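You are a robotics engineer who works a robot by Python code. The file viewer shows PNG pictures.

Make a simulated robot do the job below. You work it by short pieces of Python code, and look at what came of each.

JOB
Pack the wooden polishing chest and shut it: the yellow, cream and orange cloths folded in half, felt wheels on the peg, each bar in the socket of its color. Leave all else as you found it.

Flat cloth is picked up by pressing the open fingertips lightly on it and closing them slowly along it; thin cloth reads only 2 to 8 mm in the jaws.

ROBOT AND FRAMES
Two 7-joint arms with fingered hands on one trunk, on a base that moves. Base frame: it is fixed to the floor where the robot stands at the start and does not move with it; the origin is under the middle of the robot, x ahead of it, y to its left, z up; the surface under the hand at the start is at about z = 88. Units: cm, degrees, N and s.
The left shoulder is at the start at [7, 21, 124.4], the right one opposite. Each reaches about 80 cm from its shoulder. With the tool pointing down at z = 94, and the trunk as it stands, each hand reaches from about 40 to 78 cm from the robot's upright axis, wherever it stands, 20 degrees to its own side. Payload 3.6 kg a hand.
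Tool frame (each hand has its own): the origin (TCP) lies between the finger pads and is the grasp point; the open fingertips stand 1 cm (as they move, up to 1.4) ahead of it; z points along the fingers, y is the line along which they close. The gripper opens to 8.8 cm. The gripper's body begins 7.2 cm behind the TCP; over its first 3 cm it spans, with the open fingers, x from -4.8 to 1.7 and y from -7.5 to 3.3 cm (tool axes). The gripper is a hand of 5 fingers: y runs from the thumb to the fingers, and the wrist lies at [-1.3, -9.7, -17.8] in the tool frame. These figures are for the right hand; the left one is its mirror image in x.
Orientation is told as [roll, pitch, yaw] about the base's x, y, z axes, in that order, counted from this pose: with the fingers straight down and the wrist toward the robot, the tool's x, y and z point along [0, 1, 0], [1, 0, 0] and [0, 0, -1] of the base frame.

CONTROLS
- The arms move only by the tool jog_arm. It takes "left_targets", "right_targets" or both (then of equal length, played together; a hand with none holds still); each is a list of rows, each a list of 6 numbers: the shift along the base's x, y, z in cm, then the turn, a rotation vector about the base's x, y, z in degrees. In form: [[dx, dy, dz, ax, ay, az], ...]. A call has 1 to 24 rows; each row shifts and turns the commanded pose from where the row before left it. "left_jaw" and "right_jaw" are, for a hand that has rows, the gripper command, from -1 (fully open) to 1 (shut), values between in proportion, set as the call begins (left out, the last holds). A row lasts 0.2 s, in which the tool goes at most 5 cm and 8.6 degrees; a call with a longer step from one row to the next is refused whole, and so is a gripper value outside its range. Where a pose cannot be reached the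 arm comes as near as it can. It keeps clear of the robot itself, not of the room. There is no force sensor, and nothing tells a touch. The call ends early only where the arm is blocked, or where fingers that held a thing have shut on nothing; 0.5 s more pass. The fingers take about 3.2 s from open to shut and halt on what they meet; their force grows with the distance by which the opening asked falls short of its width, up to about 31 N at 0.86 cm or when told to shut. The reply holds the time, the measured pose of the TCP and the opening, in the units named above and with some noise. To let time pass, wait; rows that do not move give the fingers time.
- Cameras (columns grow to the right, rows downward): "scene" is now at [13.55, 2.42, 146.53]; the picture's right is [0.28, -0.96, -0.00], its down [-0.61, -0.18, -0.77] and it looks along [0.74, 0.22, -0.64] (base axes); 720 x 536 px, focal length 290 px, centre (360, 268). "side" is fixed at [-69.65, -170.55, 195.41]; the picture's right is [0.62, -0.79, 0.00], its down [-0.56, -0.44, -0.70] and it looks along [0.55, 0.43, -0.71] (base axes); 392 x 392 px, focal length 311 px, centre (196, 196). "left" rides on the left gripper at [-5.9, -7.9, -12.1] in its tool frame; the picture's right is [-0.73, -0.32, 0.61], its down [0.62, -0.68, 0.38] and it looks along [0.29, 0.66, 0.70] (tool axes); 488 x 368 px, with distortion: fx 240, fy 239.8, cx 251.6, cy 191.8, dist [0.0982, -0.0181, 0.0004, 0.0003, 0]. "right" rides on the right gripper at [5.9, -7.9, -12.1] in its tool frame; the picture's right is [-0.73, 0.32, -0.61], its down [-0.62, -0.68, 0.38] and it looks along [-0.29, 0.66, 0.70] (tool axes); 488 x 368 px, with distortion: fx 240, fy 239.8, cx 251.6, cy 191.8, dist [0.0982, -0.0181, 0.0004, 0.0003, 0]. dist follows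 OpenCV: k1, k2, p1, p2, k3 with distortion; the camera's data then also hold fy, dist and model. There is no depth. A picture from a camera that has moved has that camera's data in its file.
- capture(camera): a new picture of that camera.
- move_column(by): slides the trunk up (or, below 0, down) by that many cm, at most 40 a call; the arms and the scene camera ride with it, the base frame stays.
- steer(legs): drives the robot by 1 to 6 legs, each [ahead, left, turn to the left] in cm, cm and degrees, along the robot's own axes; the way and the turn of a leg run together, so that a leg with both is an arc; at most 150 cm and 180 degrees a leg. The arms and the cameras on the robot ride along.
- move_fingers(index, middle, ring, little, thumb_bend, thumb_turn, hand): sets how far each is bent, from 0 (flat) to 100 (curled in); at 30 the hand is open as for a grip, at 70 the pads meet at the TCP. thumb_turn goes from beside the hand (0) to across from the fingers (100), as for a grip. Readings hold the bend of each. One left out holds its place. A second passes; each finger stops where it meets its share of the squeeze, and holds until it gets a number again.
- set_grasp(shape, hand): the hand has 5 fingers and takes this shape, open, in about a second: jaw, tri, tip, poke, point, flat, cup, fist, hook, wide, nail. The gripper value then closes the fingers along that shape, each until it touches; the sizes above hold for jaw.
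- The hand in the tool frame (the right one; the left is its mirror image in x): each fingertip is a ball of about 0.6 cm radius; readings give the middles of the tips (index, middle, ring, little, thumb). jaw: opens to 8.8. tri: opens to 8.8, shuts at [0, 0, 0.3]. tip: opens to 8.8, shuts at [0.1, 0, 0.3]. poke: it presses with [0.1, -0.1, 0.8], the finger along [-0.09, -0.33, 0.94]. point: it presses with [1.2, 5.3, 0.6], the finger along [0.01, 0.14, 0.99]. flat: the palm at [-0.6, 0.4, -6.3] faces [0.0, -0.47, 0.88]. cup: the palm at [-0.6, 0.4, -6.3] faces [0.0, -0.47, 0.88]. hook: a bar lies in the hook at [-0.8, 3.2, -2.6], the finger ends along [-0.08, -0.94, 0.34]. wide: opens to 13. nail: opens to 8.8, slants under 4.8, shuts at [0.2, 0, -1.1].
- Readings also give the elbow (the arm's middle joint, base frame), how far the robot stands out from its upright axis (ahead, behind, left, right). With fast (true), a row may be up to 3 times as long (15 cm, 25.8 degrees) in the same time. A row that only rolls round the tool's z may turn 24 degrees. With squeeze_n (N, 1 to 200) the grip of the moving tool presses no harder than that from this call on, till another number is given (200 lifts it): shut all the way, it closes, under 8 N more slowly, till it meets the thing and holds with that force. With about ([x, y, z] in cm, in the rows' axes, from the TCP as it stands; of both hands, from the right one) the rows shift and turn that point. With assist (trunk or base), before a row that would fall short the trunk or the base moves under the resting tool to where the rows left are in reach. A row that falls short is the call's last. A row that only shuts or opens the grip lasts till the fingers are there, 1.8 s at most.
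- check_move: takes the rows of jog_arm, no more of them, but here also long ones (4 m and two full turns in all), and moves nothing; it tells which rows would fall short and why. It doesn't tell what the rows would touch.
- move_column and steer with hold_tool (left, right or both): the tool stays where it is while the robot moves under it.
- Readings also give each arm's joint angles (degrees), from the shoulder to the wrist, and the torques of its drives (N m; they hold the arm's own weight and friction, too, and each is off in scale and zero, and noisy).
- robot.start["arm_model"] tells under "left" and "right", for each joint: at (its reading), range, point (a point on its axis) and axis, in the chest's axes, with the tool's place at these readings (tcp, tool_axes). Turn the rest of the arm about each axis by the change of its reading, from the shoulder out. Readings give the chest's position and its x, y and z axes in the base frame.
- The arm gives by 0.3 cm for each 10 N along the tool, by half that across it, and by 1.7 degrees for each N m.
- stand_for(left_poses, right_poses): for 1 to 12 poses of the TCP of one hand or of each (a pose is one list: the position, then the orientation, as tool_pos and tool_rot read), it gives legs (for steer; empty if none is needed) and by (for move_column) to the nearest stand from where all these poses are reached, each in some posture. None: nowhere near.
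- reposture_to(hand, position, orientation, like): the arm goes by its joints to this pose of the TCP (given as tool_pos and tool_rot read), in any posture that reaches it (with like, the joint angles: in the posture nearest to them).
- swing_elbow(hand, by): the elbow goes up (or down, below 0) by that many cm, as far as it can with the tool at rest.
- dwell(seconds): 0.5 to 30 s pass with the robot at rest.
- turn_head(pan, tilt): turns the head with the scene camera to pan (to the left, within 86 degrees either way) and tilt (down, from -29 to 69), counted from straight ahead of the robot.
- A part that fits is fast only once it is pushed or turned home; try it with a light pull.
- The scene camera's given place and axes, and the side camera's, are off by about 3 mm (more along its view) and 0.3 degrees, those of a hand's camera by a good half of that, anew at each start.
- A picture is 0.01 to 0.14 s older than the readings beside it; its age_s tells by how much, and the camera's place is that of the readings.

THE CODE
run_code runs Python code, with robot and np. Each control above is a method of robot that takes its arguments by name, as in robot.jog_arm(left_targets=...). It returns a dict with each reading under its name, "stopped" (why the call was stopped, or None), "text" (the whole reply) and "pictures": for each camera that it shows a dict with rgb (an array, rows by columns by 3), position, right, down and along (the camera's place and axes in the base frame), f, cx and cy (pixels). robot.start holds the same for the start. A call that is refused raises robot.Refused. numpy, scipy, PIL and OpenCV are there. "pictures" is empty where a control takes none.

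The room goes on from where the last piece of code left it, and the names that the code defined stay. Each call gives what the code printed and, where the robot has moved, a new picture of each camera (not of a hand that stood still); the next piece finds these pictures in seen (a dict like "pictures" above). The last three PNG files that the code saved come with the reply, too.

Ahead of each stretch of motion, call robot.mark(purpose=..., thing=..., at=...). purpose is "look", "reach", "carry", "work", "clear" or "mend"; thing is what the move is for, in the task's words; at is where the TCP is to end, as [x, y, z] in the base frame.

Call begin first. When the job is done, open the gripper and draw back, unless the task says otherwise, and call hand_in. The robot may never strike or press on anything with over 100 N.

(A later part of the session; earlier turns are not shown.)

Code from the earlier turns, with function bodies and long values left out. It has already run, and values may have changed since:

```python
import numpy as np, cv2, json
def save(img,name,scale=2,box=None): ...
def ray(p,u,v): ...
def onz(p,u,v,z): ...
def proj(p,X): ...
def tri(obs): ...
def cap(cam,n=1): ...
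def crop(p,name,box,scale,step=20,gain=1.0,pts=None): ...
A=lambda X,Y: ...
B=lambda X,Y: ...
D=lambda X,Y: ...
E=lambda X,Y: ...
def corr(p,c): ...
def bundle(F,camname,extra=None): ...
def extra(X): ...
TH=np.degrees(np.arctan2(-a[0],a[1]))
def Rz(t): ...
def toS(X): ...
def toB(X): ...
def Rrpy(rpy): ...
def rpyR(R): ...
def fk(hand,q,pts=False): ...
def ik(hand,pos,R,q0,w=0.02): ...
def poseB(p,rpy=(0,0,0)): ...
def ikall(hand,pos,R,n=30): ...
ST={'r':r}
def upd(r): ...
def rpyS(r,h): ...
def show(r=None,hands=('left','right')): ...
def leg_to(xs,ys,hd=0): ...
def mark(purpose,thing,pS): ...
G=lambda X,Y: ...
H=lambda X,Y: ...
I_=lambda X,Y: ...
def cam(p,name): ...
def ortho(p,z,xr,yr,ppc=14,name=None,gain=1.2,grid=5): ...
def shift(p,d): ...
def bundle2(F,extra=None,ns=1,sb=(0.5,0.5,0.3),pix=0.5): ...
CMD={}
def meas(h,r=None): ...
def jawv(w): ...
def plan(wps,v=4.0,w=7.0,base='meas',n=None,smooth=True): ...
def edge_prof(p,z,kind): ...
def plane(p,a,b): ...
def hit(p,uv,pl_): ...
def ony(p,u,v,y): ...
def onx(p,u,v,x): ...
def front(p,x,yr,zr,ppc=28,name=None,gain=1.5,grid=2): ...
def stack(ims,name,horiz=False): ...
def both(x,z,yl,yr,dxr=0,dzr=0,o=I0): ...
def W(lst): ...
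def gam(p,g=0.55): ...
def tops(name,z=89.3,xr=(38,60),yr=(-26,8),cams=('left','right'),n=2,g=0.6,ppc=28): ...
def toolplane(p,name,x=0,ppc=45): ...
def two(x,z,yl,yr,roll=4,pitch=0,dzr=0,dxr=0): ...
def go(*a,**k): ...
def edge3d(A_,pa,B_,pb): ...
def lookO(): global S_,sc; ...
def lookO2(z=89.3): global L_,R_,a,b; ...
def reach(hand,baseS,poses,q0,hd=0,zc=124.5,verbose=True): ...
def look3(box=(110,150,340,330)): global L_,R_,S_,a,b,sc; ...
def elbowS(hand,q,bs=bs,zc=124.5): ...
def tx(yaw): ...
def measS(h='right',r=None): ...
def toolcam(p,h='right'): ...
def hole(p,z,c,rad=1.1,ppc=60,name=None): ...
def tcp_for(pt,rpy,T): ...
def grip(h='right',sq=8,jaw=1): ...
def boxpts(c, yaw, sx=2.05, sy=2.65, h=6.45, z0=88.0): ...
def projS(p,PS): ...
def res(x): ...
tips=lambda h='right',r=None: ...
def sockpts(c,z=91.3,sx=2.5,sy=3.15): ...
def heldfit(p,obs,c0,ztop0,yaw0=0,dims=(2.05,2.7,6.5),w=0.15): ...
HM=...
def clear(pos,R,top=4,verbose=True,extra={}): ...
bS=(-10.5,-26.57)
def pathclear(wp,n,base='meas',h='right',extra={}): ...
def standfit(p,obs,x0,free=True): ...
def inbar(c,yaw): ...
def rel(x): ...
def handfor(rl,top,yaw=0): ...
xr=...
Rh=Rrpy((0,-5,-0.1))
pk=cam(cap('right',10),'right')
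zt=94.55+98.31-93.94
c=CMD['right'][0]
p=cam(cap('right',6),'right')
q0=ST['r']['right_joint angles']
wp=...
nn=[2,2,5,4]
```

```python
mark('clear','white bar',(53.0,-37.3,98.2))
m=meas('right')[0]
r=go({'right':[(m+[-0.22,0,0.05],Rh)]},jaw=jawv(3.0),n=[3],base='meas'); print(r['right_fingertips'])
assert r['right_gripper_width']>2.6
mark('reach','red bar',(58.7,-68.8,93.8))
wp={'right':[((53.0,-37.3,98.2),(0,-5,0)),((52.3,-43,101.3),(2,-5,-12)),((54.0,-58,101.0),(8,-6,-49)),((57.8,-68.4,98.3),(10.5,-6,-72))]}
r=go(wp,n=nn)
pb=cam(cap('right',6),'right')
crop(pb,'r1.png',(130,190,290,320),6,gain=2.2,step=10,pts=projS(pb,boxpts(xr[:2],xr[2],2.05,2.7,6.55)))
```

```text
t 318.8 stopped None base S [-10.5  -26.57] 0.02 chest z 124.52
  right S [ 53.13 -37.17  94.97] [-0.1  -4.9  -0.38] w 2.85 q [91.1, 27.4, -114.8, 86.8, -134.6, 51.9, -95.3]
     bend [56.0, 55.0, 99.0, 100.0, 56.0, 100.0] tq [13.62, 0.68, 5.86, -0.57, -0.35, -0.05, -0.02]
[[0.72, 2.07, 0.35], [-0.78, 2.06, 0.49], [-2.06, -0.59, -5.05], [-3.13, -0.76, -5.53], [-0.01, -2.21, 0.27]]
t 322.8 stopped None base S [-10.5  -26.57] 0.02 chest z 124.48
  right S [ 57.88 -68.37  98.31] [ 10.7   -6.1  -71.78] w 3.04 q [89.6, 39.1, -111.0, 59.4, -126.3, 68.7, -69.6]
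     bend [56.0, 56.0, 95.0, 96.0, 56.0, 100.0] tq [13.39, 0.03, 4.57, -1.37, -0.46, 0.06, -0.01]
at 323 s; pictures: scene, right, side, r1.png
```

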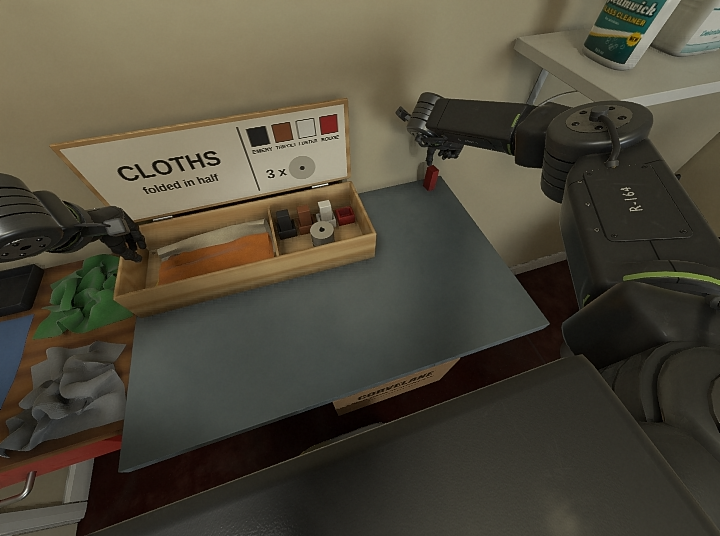

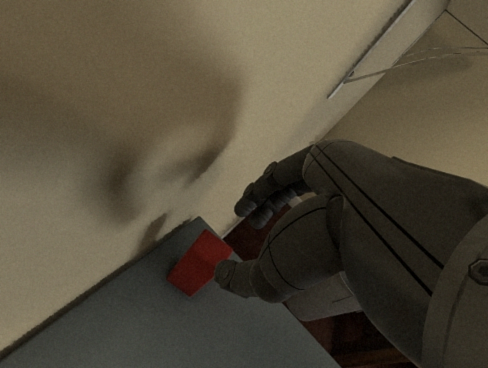

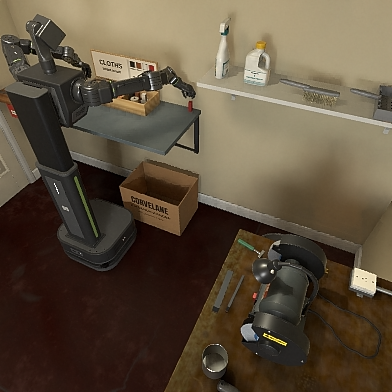

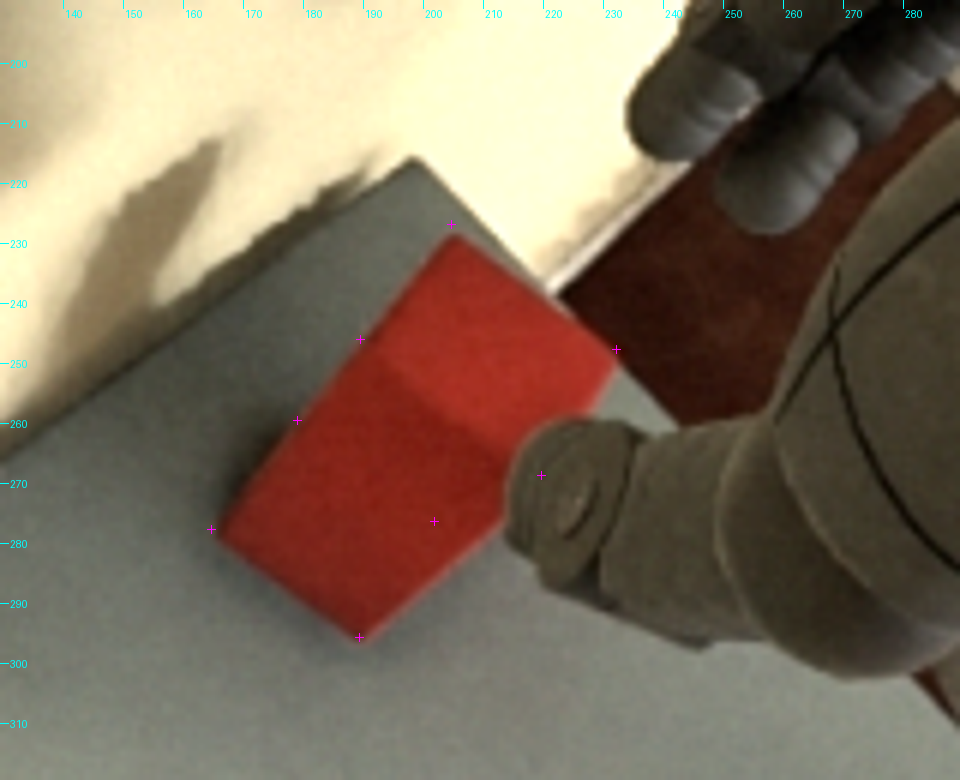

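```python
xr=standfit(pb,{0:(189.5,247.5),3:(205,228),2:(233,248.8),4:(165,278.8),5:(189.8,297.2)},xr[:3])
Rr=Rrpy((10.5,-6,-72.5))
tp=np.array([xr[0]-0.12,xr[1]-0.12,93.85])
r=go({'right':[(tp+[-0.1,0,2.1],Rr),(tp,Rr)]},n=[3,2],jaw=jawv(4.0))
p=cam(cap('right',4),'right'); print(inbar(xr[:2],xr[2]))
crop(p,'r1.png',(160,170,320,310),6,gain=2.2,step=10,pts=projS(p,np.vstack([boxpts(xr[:2],xr[2],2.05,2.7,6.5),tips()[[0,1,4]]])))
```

```text
[ 58.76 -68.61 -79.02   6.55] [ 0.4 -0.   0.1  0.  -0.4  0.1 -0.1  0.2 -0.1 -0.2  0.2]
t 324.4 stopped None base S [-10.5  -26.57] 0.02 chest z 124.48
  right S [ 58.6  -68.77  93.87] [ 10.6   -6.1  -72.78] w 3.9 q [83.7, 34.3, -110.9, 49.5, -126.1, 63.7, -69.5]
     bend [51.0, 52.0, 95.0, 96.0, 53.0, 100.0] tq [13.95, 0.95, 4.15, -1.39, -0.4, 0.0, -0.02]
[[ 2.73  0.86 -0.61]
 [ 2.83 -0.54 -0.74]
 [-2.58 -0.38 -1.26]]
at 324 s; pictures: scene, right, side, r1.png
```

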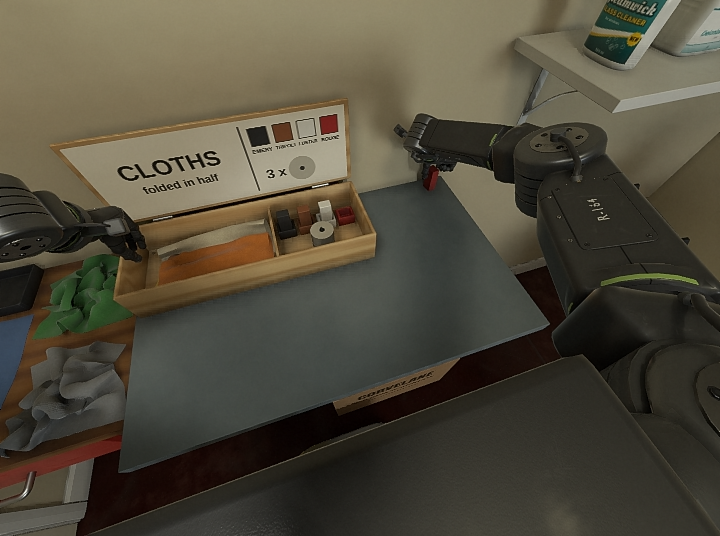

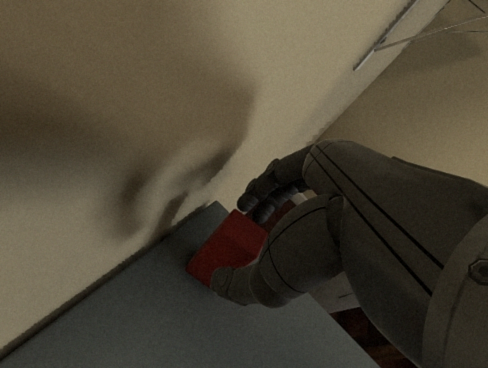

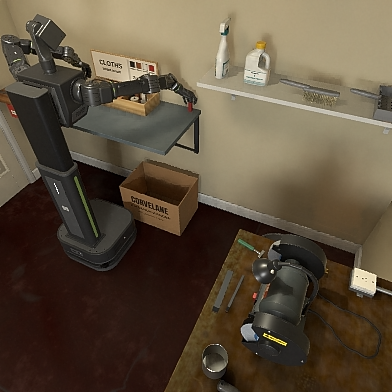

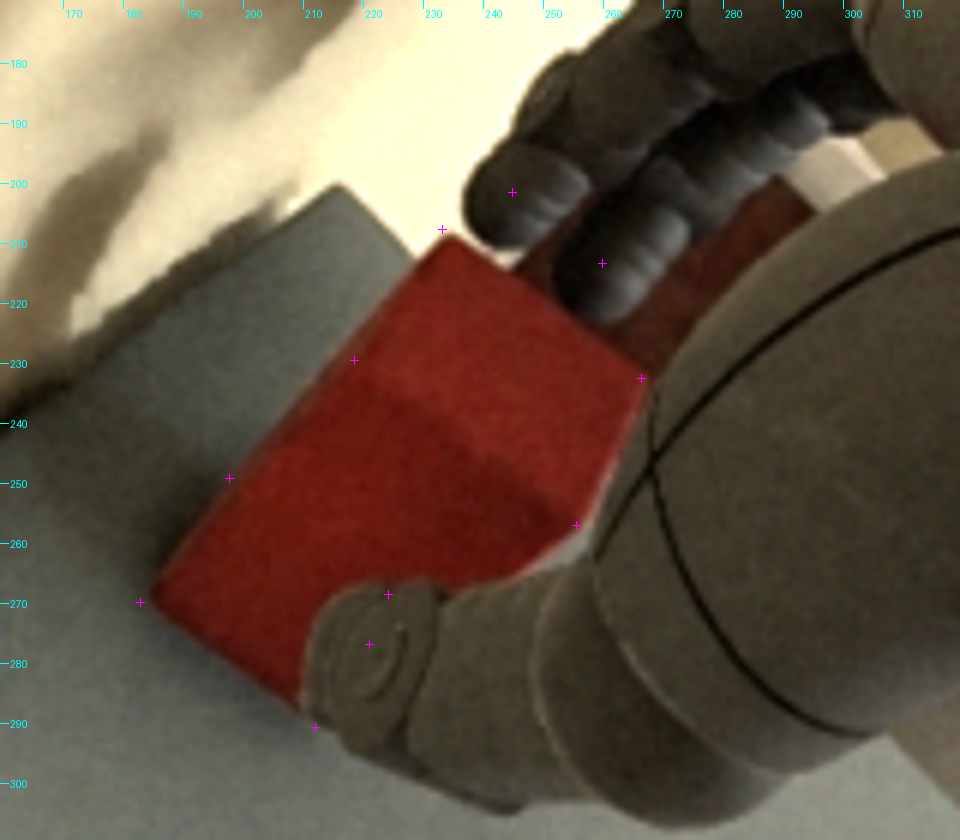

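```python
r=grip('right',sq=10)
p=cam(cap('right',6),'right'); print(inbar(xr[:2],xr[2])); zg=meas('right')[0][2]
crop(p,'r1.png',(170,185,290,305),8,gain=2.8,step=10,pts=projS(p,np.vstack([boxpts(xr[:2],xr[2],2.05,2.7,6.5)])))
```

```text
t 326.4 stopped None base S [-10.5  -26.57] 0.02 chest z 124.48
  right S [ 58.56 -68.79  93.86] [ 10.6   -6.1  -72.78] w 1.76 q [83.7, 34.5, -111.0, 49.7, -126.2, 63.7, -69.4]
     bend [62.0, 63.0, 99.0, 100.0, 62.0, 100.0] tq [13.99, 0.72, 3.99, -1.42, -0.46, 0.02, 0.0]
     [[0.76, 1.4, 0.38], [-0.8, 1.44, 0.23], [-2.01, -0.51, -5.07], [-2.97, -0.54, -5.57], [-0.06, -1.53, 0.23]]
[[ 1.45  0.75 -0.72]
 [ 1.68 -0.8  -0.86]
 [-1.35 -0.4  -1.04]]
at 326 s; pictures: scene, right, side, r1.png
```

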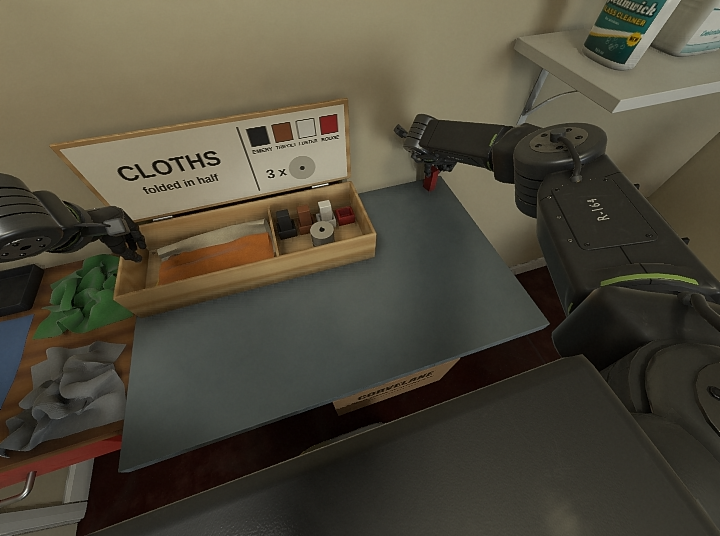

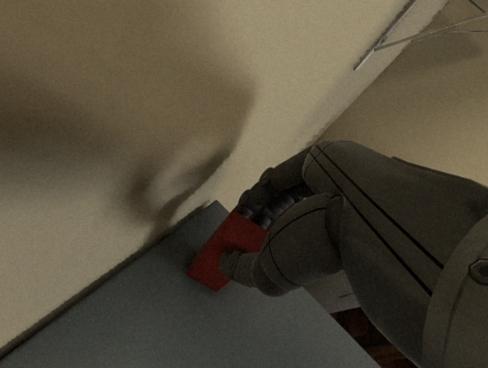

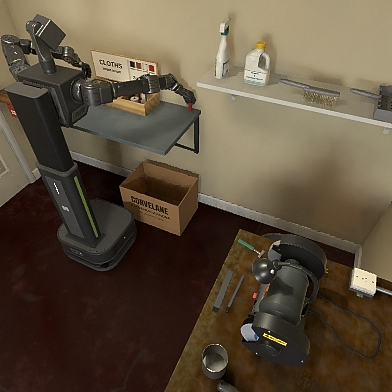

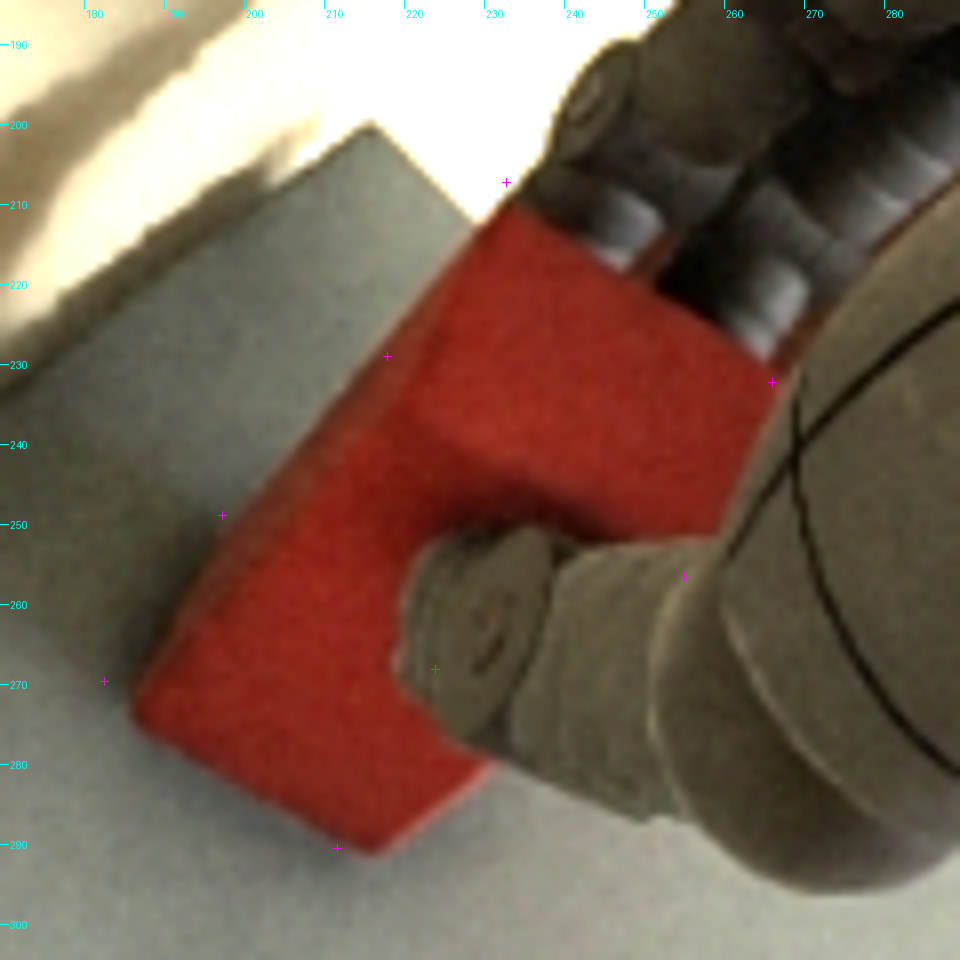

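```python
x,P=heldfit(p,{3:(233,209.3),2:(268.3,231.8),0:(219.8,234.5),4:(185.3,274),5:(216.5,292),7:(197.5,250.5)},(58.7,-68.6),94.55,yaw0=-73)
rl=rel(x); ph,Rh=handfor(rl,(53.12,-42.18,99.05)); print(ph,rpyR(Rh))
wp={'right':[((57.9,-68.3,97.8),(10.5,-6,-70)),((55.0,-61.0,102.6),(10.5,-6,-45)),((53.0,-50,103.7),(10.5,-6,-15)),(ph+[-0.15,-0.6,4.9],Rh),(ph,Rh)]}
nn=[2,4,4,3,4]
pathclear(wp,nn); r=go(wp,n=nn,check=True)
```

```text
top [ 58.57 -68.46  94.68] rpy [ -0.65  -0.81 -73.4 ] foot [ 58.52 -68.57  88.18] res [-0.3  0.2 -0.3  0.1  0.4 -0.1 -0.2 -0.1 -0.2 -0.4  0.4  0.5  0.6 -0.1 -0.1 -0.1]
[ 53.42 -42.27  98.23] [11.27 -5.3   0.56]
0 [ 58.6 -68.8  93.9] [ 11.  -6. -73.] [(1.11, 'cam', 'wall'), (1.53, 'kn_i', 'wall')]
1 [ 58.3 -68.6  96. ] [ 11.  -6. -71.] [(1.63, 'cam', 'wall'), (1.73, 'kn_i', 'wall')]
2 [ 57.9 -68.3  97.8] [ 11.  -6. -70.] [(2.04, 'kn_i', 'wall'), (2.26, 'cam', 'wall')]
3 [ 57.3 -67.3  99.3] [ 10.  -6. -64.] [(2.29, 'kn_i', 'wall'), (3.55, 'mcp_i', 'wall')]
4 [ 56.5 -65.5 100.7] [ 11.  -6. -58.] [(2.76, 'kn_i', 'wall'), (4.07, 'kn_m', 'wall')]
5 [ 55.7 -63.3 101.9] [ 10.  -6. -51.] [(3.29, 'kn_i', 'wall'), (4.5, 'kn_m', 'wall')]
6 [ 55.  -61.  102.6] [ 10.  -6. -45.] [(3.74, 'kn_i', 'wall'), (4.83, 'kn_m', 'wall')]
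7 [ 54.4 -58.5 103. ] [ 11.  -6. -38.] [(4.12, 'kn_i', 'wall'), (5.05, 'kn_m', 'wall')]
8 [ 53.7 -55.7 103.4] [ 11.  -6. -30.] [(4.55, 'kn_i', 'wall'), (5.31, 'kn_m', 'wall')]
9 [ 53.2 -52.7 103.6] [ 10.  -6. -23.] [(4.9, 'kn_i', 'wall'), (5.47, 'kn_m', 'wall')]
10 [ 53.  -50.  103.7] [ 10.  -6. -15.] [(4.48, 'kn_i', 'lid'), (5.0, 'kn_i', 'wall')]
11 [ 53.1 -47.1 103.6] [ 11.  -6. -10.] [(1.77, 'kn_i', 'lid'), (3.08, 'kn_m', 'lid')]
12 [ 53.2 -44.3 103.4] [11. -6. -5.] [(1.08, 'kn_i', 'lid'), (1.17, 'kn_m', 'lid')]
13 [ 53.3 -42.9 103.1] [11. -5.  1.] [(0.95, 'kn_m', 'lid'), (1.0, 'kn_i', 'lid')]
14 [ 53.3 -42.6 102.5] [11. -5.  1.] [(0.9, 'kn_m', 'lid'), (0.95, 'kn_i', 'lid')]
15 [ 53.4 -42.4 101.4] [11. -5.  1.] [(0.86, 'kn_m', 'lid'), (0.9, 'kn_i', 'lid')]
16 [ 53.4 -42.3 100. ] [11. -5.  1.] [(0.82, 'kn_m', 'lid'), (0.87, 'kn_i', 'lid')]
17 [ 53.4 -42.3  98.2] [11. -5.  1.] [(0.8, 'kn_m', 'lid'), (0.85, 'kn_i', 'lid')]
rows 17 every row is in reach
right fingertips at the last pose, as now bent (base frame): [[62.8, -28.0, 98.1], [63.1, -29.5, 97.9], [61.3, -32.2, 102.8], [61.5, -33.3, 103.1], [60.0, -29.4, 97.9]]
at 326 s; pictures: scene, side
```

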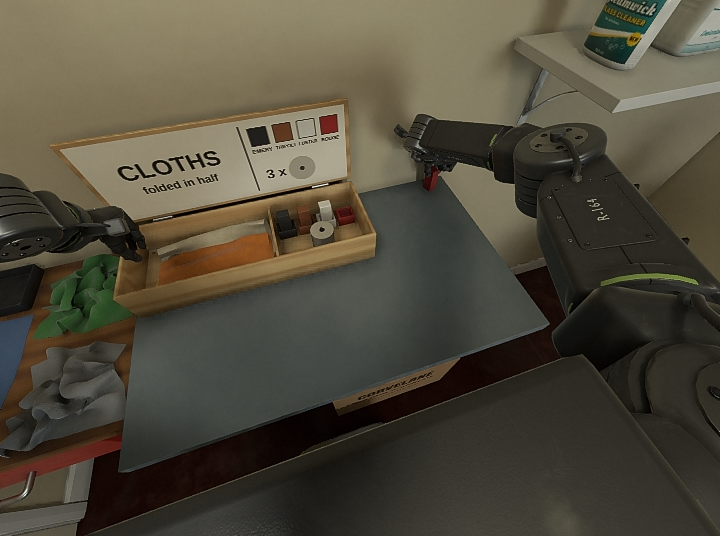

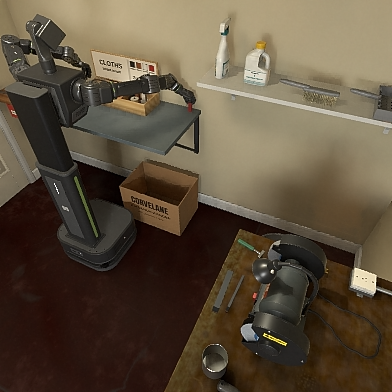

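```python
ph=np.array([53.27,-42.3,98.25]); Rh=Rrpy((10.7,-5.8,0.6))
wp={'right':[((57.9,-68.3,97.8),(10.5,-6,-70)),((55.0,-61.0,102.6),(10.5,-6,-45)),((52.9,-50,103.7),(10.5,-6,-15)),(ph+[-0.15,-0.5,4.9],Rh),(ph,Rh)]}
mark('carry','red bar',(53.27,-42.3,94.9))
r=go(wp,n=nn); print(r['right_fingertips'])
pk=cam(cap('right',10),'right')
crop(pk,'r1.png',(145,195,285,325),7.5,gain=2.8,step=10,pts=projS(pk,np.vstack([sockpts((53.15,-42.17))[:4]])))
```

```text
t 330.5 stopped None base S [-10.5  -26.57] 0.02 chest z 124.55
  right S [ 53.28 -42.3   98.26] [10.3  -5.7   0.62] w 1.64 q [92.5, 41.0, -111.7, 91.5, -129.3, 40.1, -102.8]
     bend [63.0, 63.0, 100.0, 100.0, 62.0, 100.0] tq [12.77, 0.81, 6.55, -0.25, -0.36, -0.29, 0.01]
[[0.68, 1.41, 0.25], [-0.8, 1.44, 0.23], [-2.08, -0.41, -5.49], [-3.13, -0.37, -5.98], [0.0, -1.66, 0.4]]
at 330 s; pictures: scene, right, side, r1.png
```

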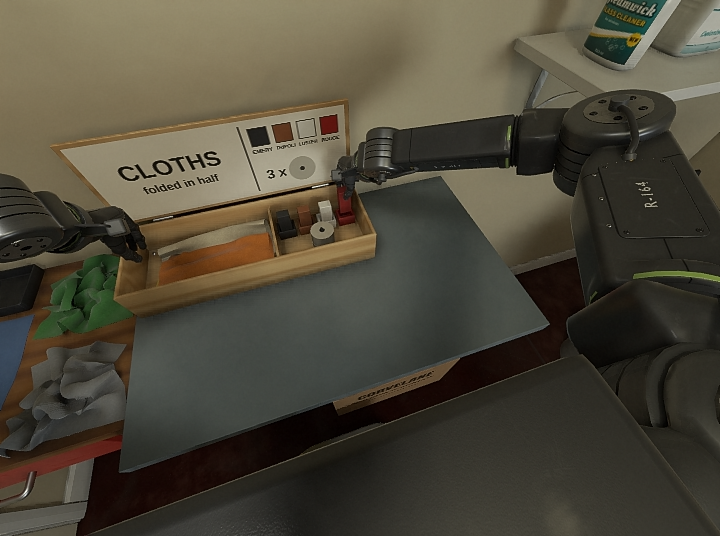

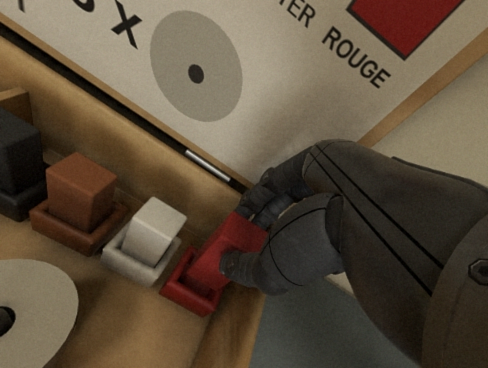

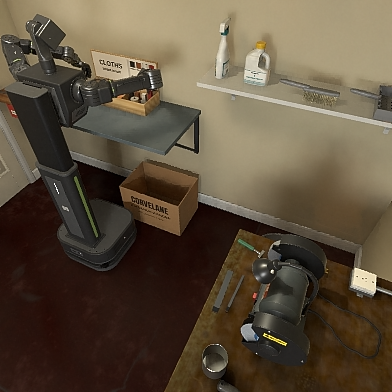

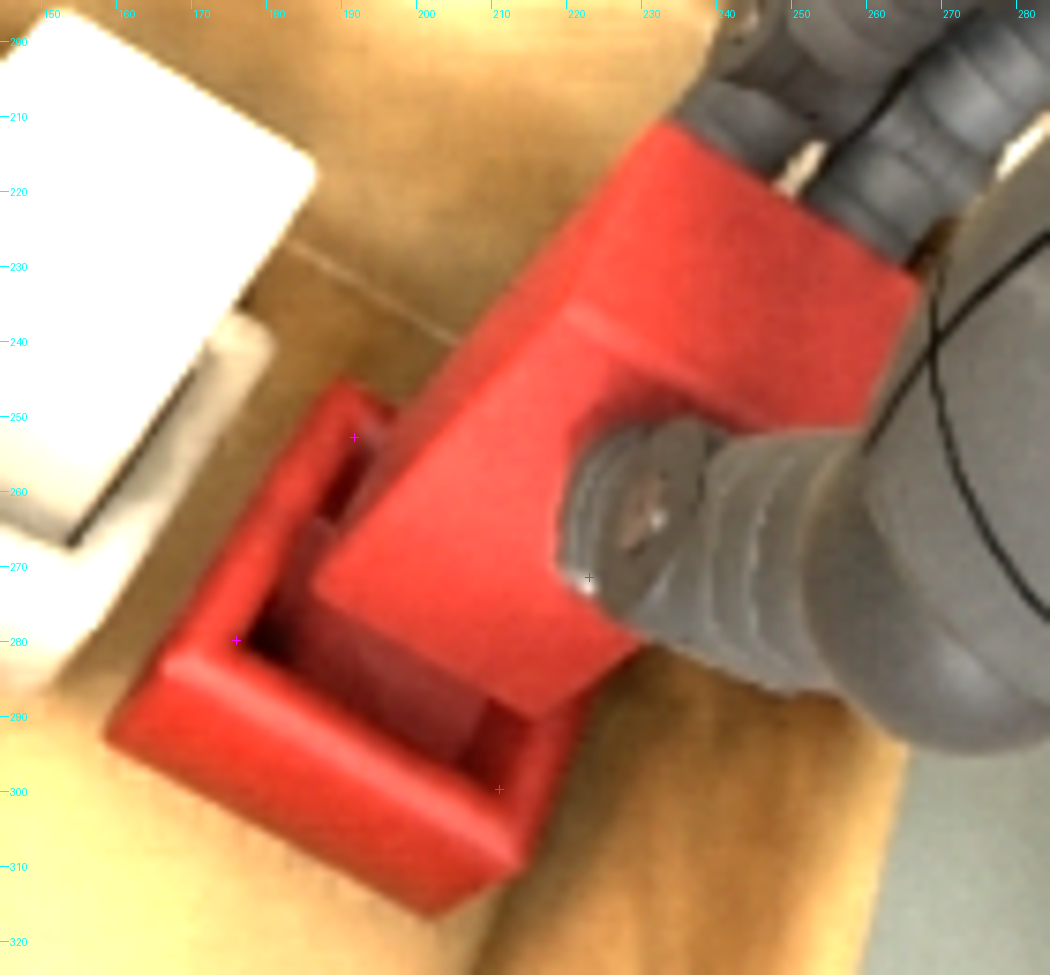

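```python
zt=94.55+98.26-zg
x,P=heldfit(pk,{3:(233,209.3),2:(268.3,231.8),0:(219.8,235),4:(185.5,273),5:(216.3,291.3)},(53.2,-42.2),zt)
print('foot corners by z',[toS(onz(pk,u,v,zt-6.55)) for u,v in [(185.5,273),(216.3,291.3)]])
print('socket inner corners',[toS(onz(pk,u,v,91.3)) for u,v in [(176,280.7),(211,301.5),(192,252.5)]])
print('socket outer',[toS(onz(pk,u,v,91.3)) for u,v in [(166,283),(214.3,310.5),(190,244)]])
```

```text
top [ 53.04 -42.08  99.06] rpy [-0.94 -0.95 -0.31] foot [ 53.15 -42.18  92.56] res [-0.2  0.4 -0.3  0.3  0.3 -0.4 -0.   0.2  0.1 -0.3  0.6 -0.1 -0.1 -0. ]
foot corners by z [array([ 52.2 , -40.84,  92.4 ]), array([ 52.17, -43.57,  92.4 ])]
socket inner corners [array([ 51.85, -40.62,  91.3 ]), array([ 51.79, -43.79,  91.3 ]), array([ 54.44, -40.6 ,  91.3 ])]
socket outer [array([ 51.37, -40.06,  91.3 ]), array([ 51.35, -44.31,  91.3 ]), array([ 55.02, -40.09,  91.3 ])]
at 330 s; pictures: none, as the robot has not moved
```

```python
c=CMD['right'][0]
r=go({'right':[(c+[-0.04,0,-1.2],Rh),(c+[-0.04,0,-3.35],Rh)]},n=[2,4],base='cmd')
p=cam(cap('right',6),'right')
crop(p,'r1.png',(150,185,300,325),7,gain=2.6,step=10)
```

```text
t 331.9 stopped None base S [-10.5  -26.57] 0.02 chest z 124.55
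  right S [ 53.27 -42.27  95.05] [10.4  -5.7   0.62] w 1.64 q [88.3, 40.0, -111.6, 89.1, -134.0, 38.0, -100.2]
     bend [63.0, 63.0, 100.0, 100.0, 62.0, 100.0] tq [11.43, 0.83, 5.58, -0.12, -0.2, -0.25, -0.03]
at 332 s; pictures: scene, right, side, r1.png
```

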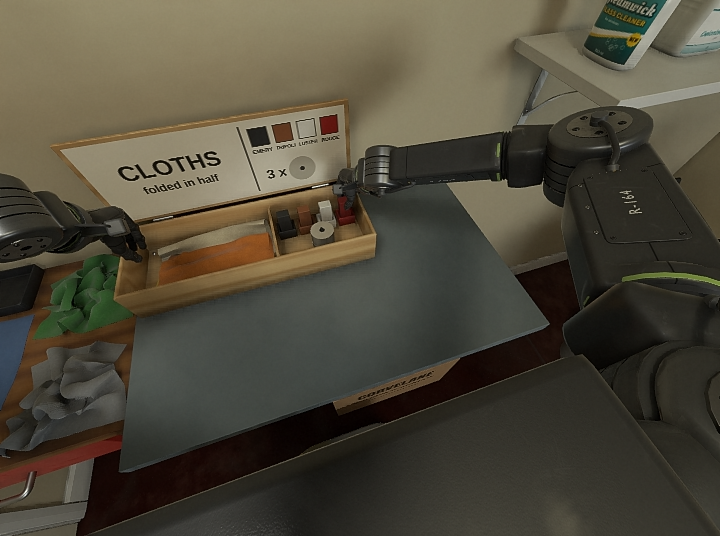

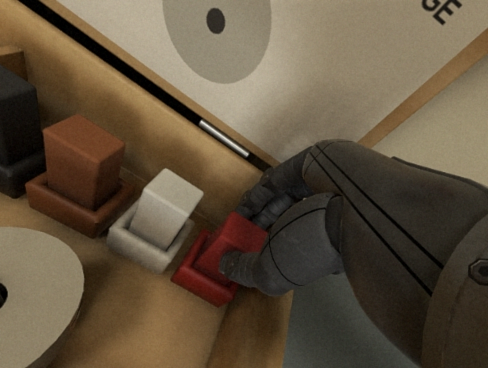

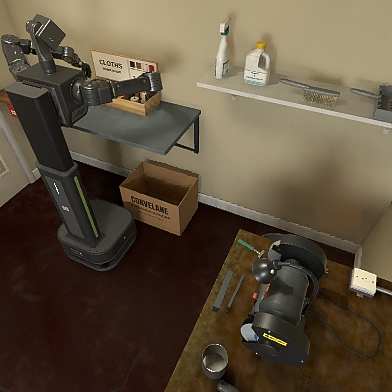

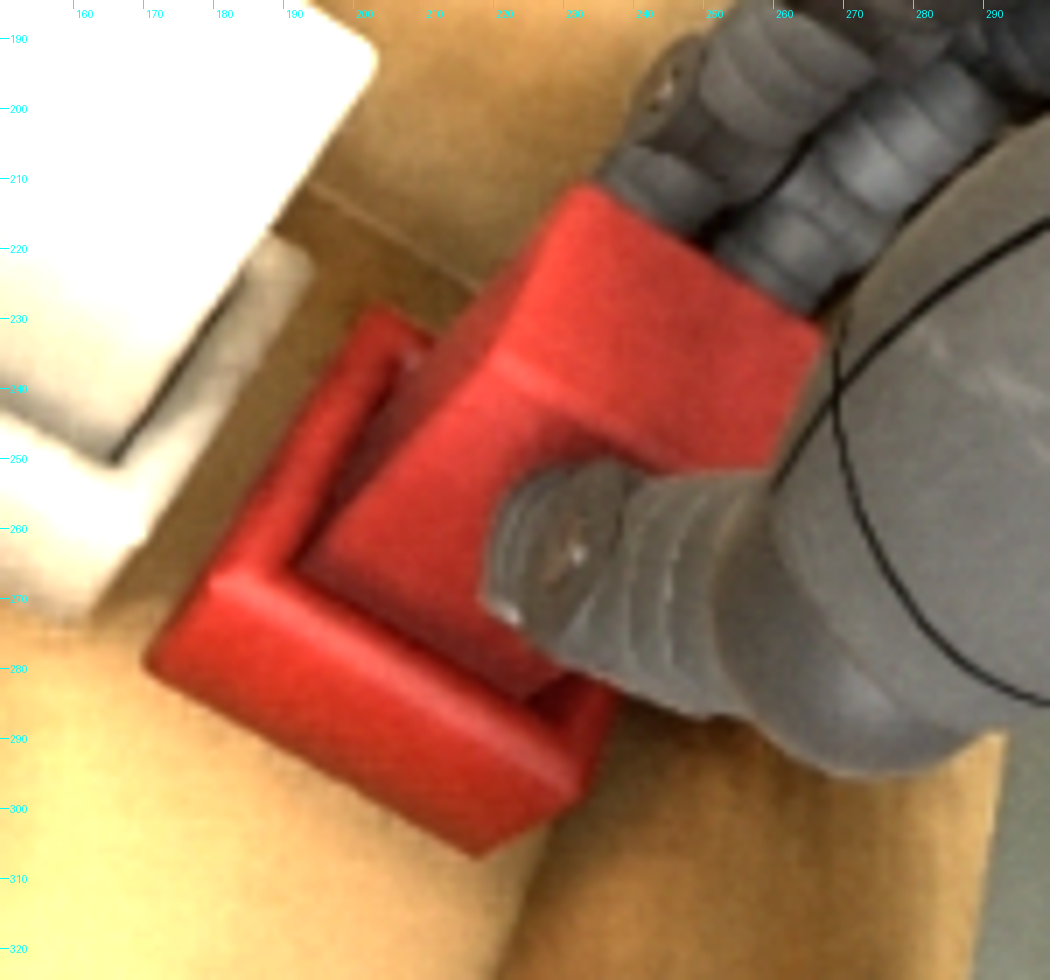

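```python
PR=cam(cap('right',8),'right'); PS=cam(cap('scene',8),'scene'); PL=cam(cap('left',8),'left'); PD=cam(cap('side',8),'side')
crop(PS,'s1.png',(230,85,370,205),8,gain=1.5,step=10)
crop(PL,'l1.png',(0,0,488,368),2.2,gain=1.3,step=20)
crop(pk,'r1.png',(160,0,488,200),3.3,gain=1.3,step=20)
```

```text
at 332 s; pictures: s1.png, l1.png, r1.png
```

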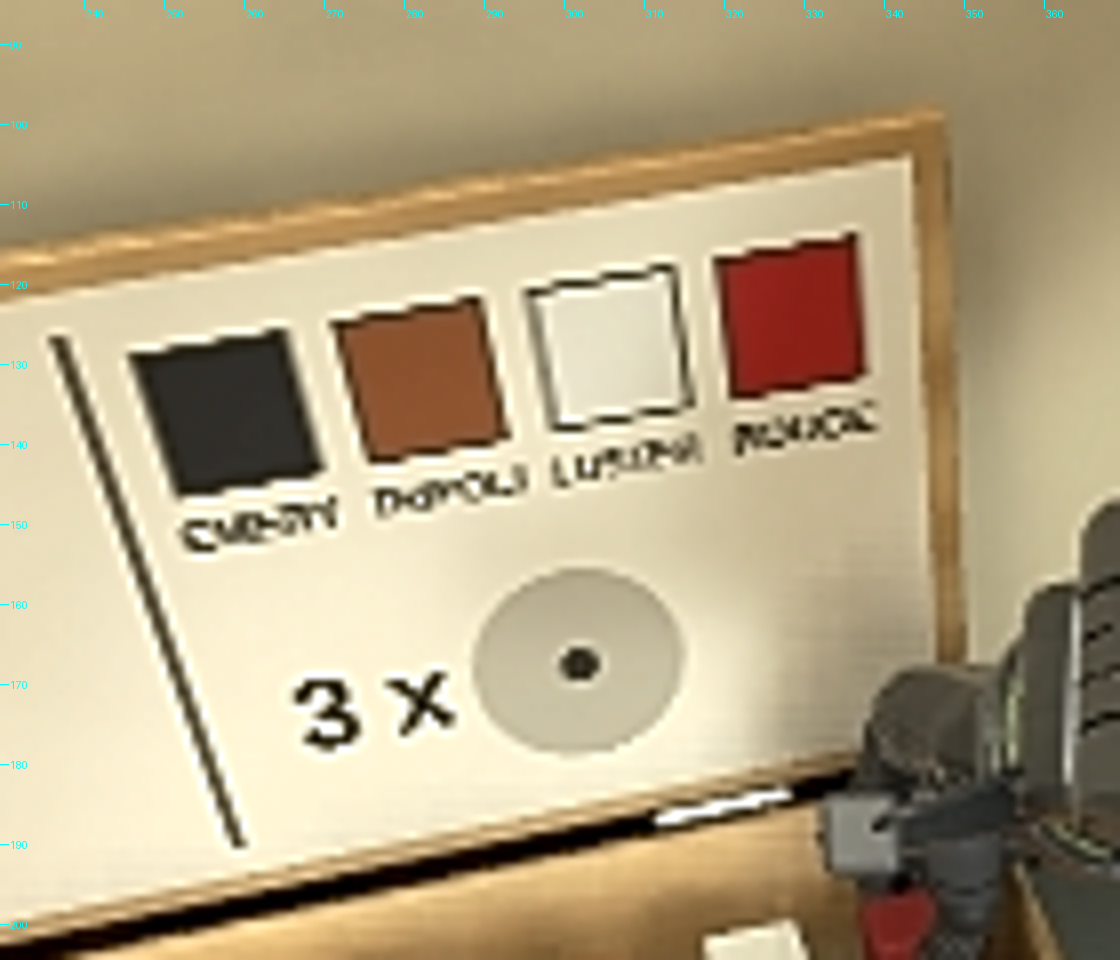

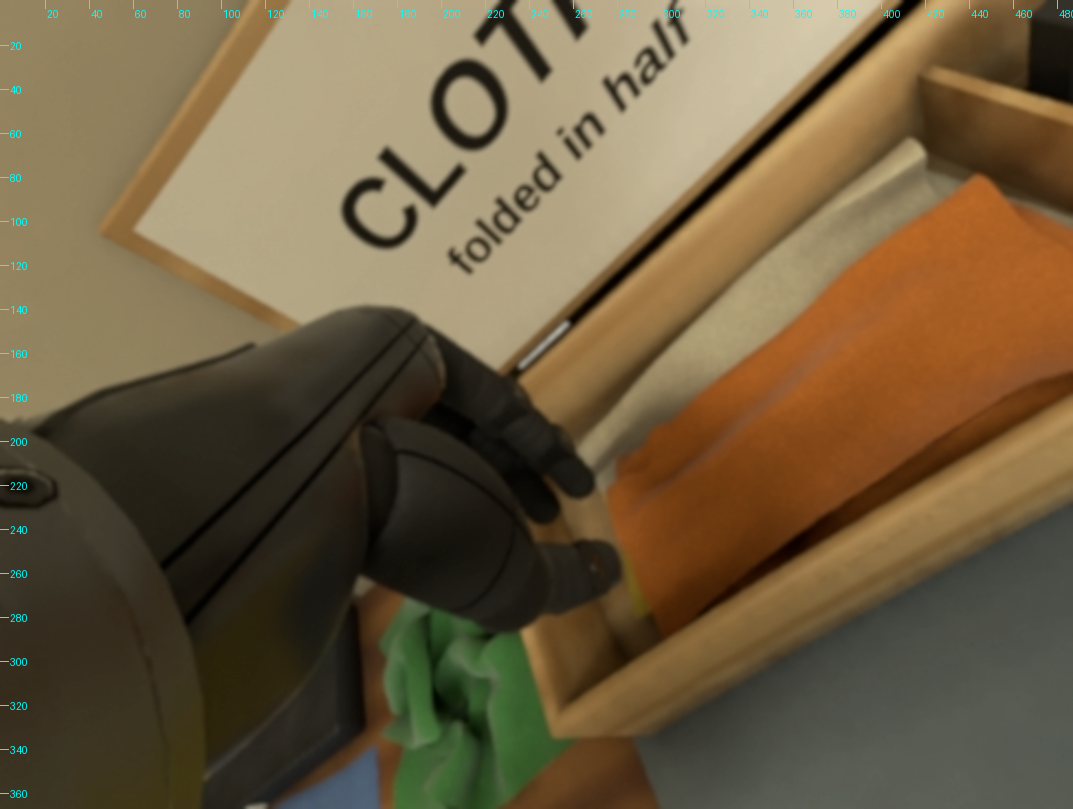

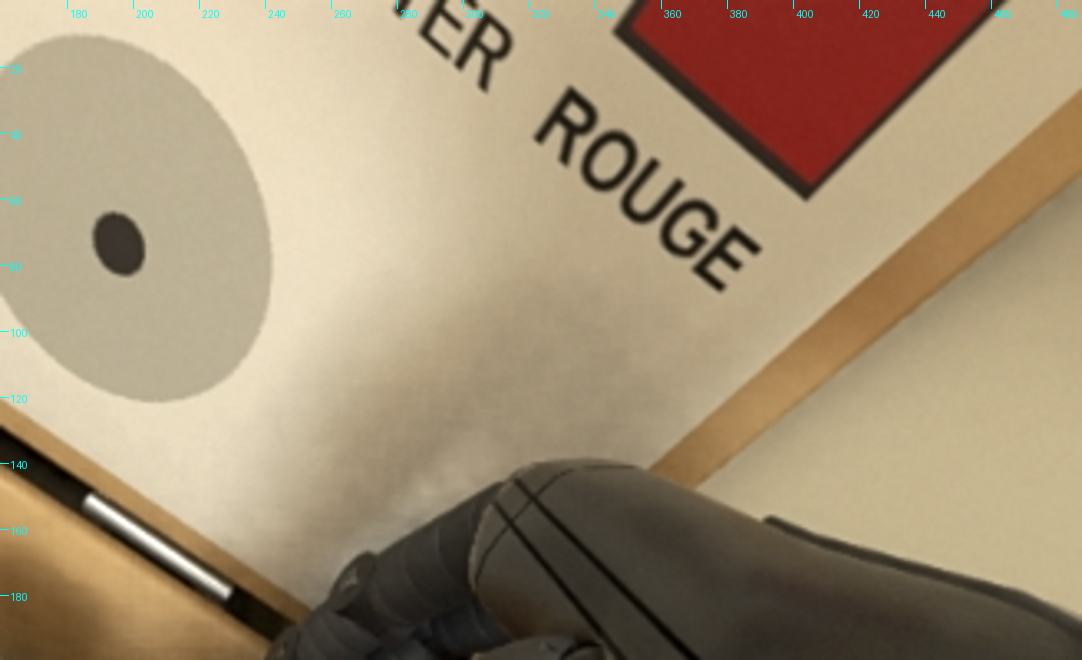

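```python
def T(obs): X,e=tri(obs); print(toS(X).round(2),e); return toS(X)
T([(pk,195.2,73),(PS,301.5,167.2),(PR,215,20.5)])
T([(pk,403.7,60.3),(PS,337.4,131.2)])
T([(pk,344.8,9),(PS,320.3,134.3)])
T([(pk,185,150),(PS,310.8,187)]); T([(pk,229,179.5),(PS,328,183.2)])
crop(PS,'s1.png',(40,130,140,230),9,gain=1.5,step=10)
crop(PL,'l1.png',(30,70,110,140),10,gain=1.5,step=10)
def onxS(p,u,v,x):
    o,d=ray(p,u,v); o=toS(o); d=toS(d); return o+d*(x-o[0])/d[0]
print('shelf front',toS(onz(PS,120,470,88)),toS(onz(PS,548,325,88)))
```

```text
[ 59.5  -34.06 102.24] [array([ 1.4, -0.2]), array([-0.2,  0.6]), array([ 0.9, -0.9])]
[ 59.6  -43.22 109.34] [array([-1.6, -1.8]), array([0.6, 0.1])]
[ 59.69 -39.42 109.31] [array([-1.2, -0.5]), array([ 0.3, -0.1])]
[ 59.12 -35.46  96.51] [array([ 0.5, -1.4]), array([0.2, 0.4])]
[ 57.78 -39.6   97.71] [array([ 0.1, -1.5]), array([0.3, 0.4])]
shelf front [12.94  6.95 88.  ] [ 12.67 -74.19  88.  ]
at 332 s; pictures: s1.png, l1.png
```

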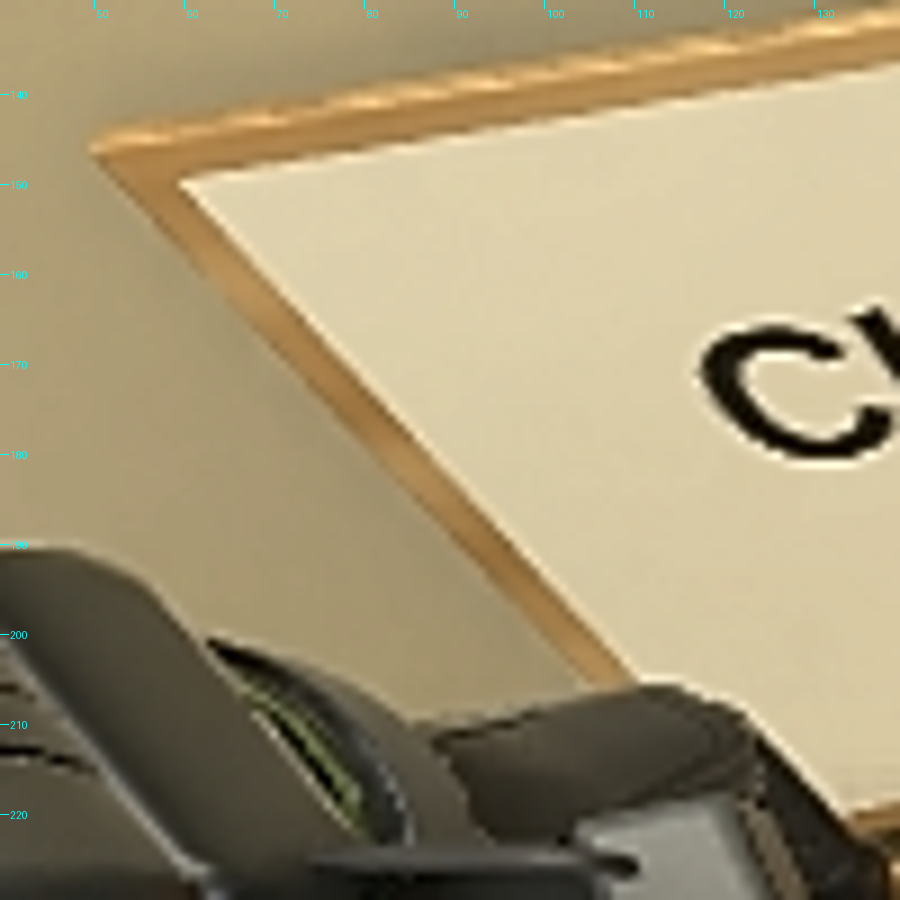

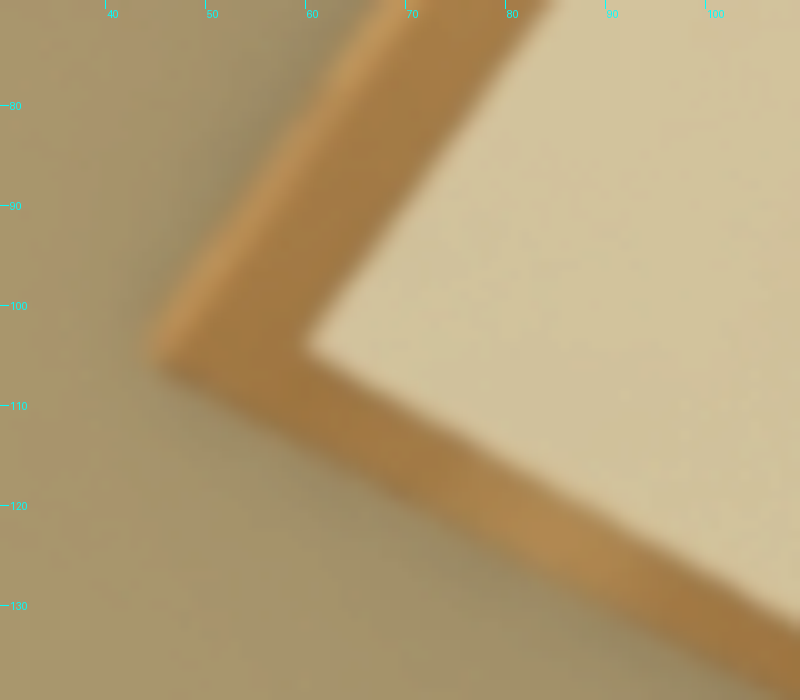

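```python
pos,Rm=meas('right')
def vcam(posS,rpy):
    Rn=Rrpy(rpy); D=Rz(TH)@Rn@Rm.T@Rz(-TH)
    q=dict(PR); q['position']=toB(posS)+D@(np.array(PR['position'])-toB(pos))
    for k in ('right','down','along'): q[k]=D@np.array(PR[k])
    return q
V1=vcam((53.29,-32.35,94.85),(16.2,-6.4,3.12)); V2=vcam((53.22,-37.23,98.31),(-0.1,-5,0.12)); V3=vcam((53.33,-37.13,95.08),(-0.1,-5,0.12))
V4=vcam((53.21,-26.98,98.42),(0.1,-5.1,0.12)); V5=vcam((53.19,-26.89,95.03),(0.1,-5.2,0.12)); V6=vcam((53.36,-32.25,98.17),(16.2,-6.3,3.12))
V7=vcam((48.63,-50.16,99.06),rpyR(np.array([[0.01,1,0.08],[1,-0.01,-0.01],[-0.01,0.08,-1]])))
print('dot'); T([(pk,195.2,73),(PR,215,20.5),(V1,355,122),(V2,274,124),(V3,314,89)])
print('line end'); T([(V4,236,152),(V5,266,126),(V1,184,80),(V6,175,123),(V2,108,32)]); 
print('pin left end'); T([(pk,185,150),(PR,200,122),(V7,124,41),(V3,265,166)])
print('label top left'); T([(PL,59.5,104),(PS,59,149.5)]); T([(PL,44.5,105.3),(PS,49,146)])
print('left pin'); crop(PS,'s1.png',(130,195,200,235),12,gain=1.5,step=10)
crop(PD,'s2.png',(80,40,175,125),10,gain=1.3,step=10)
```

```text
dot
[ 58.86 -34.22 102.46] [array([0.2, 1.1]), array([ 0.5, -1.9]), array([-0.7,  0.1]), array([-0.6, -0. ]), array([0.6, 0.3])]
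line end
[ 58.89 -23.65  98.82] [array([-0.2,  0.1]), array([ 1. , -1.4]), array([-0. ,  0.9]), array([ 0.2, -0.2]), array([-0.9,  0.6])]
pin left end
[ 58.35 -35.76  96.92] [array([0.8, 2.2]), array([ 0.4, -0.8]), array([-1.5, -0.3]), array([ 0.3, -1.8])]
label top left
[ 59.45   5.24 114.84] [array([-0.4,  0.4]), array([ 0.3, -0.1])]
[ 59.74   6.24 115.52] [array([-0.5,  0.6]), array([ 0.5, -0.2])]
left pin
at 332 s; pictures: s1.png, s2.png
```

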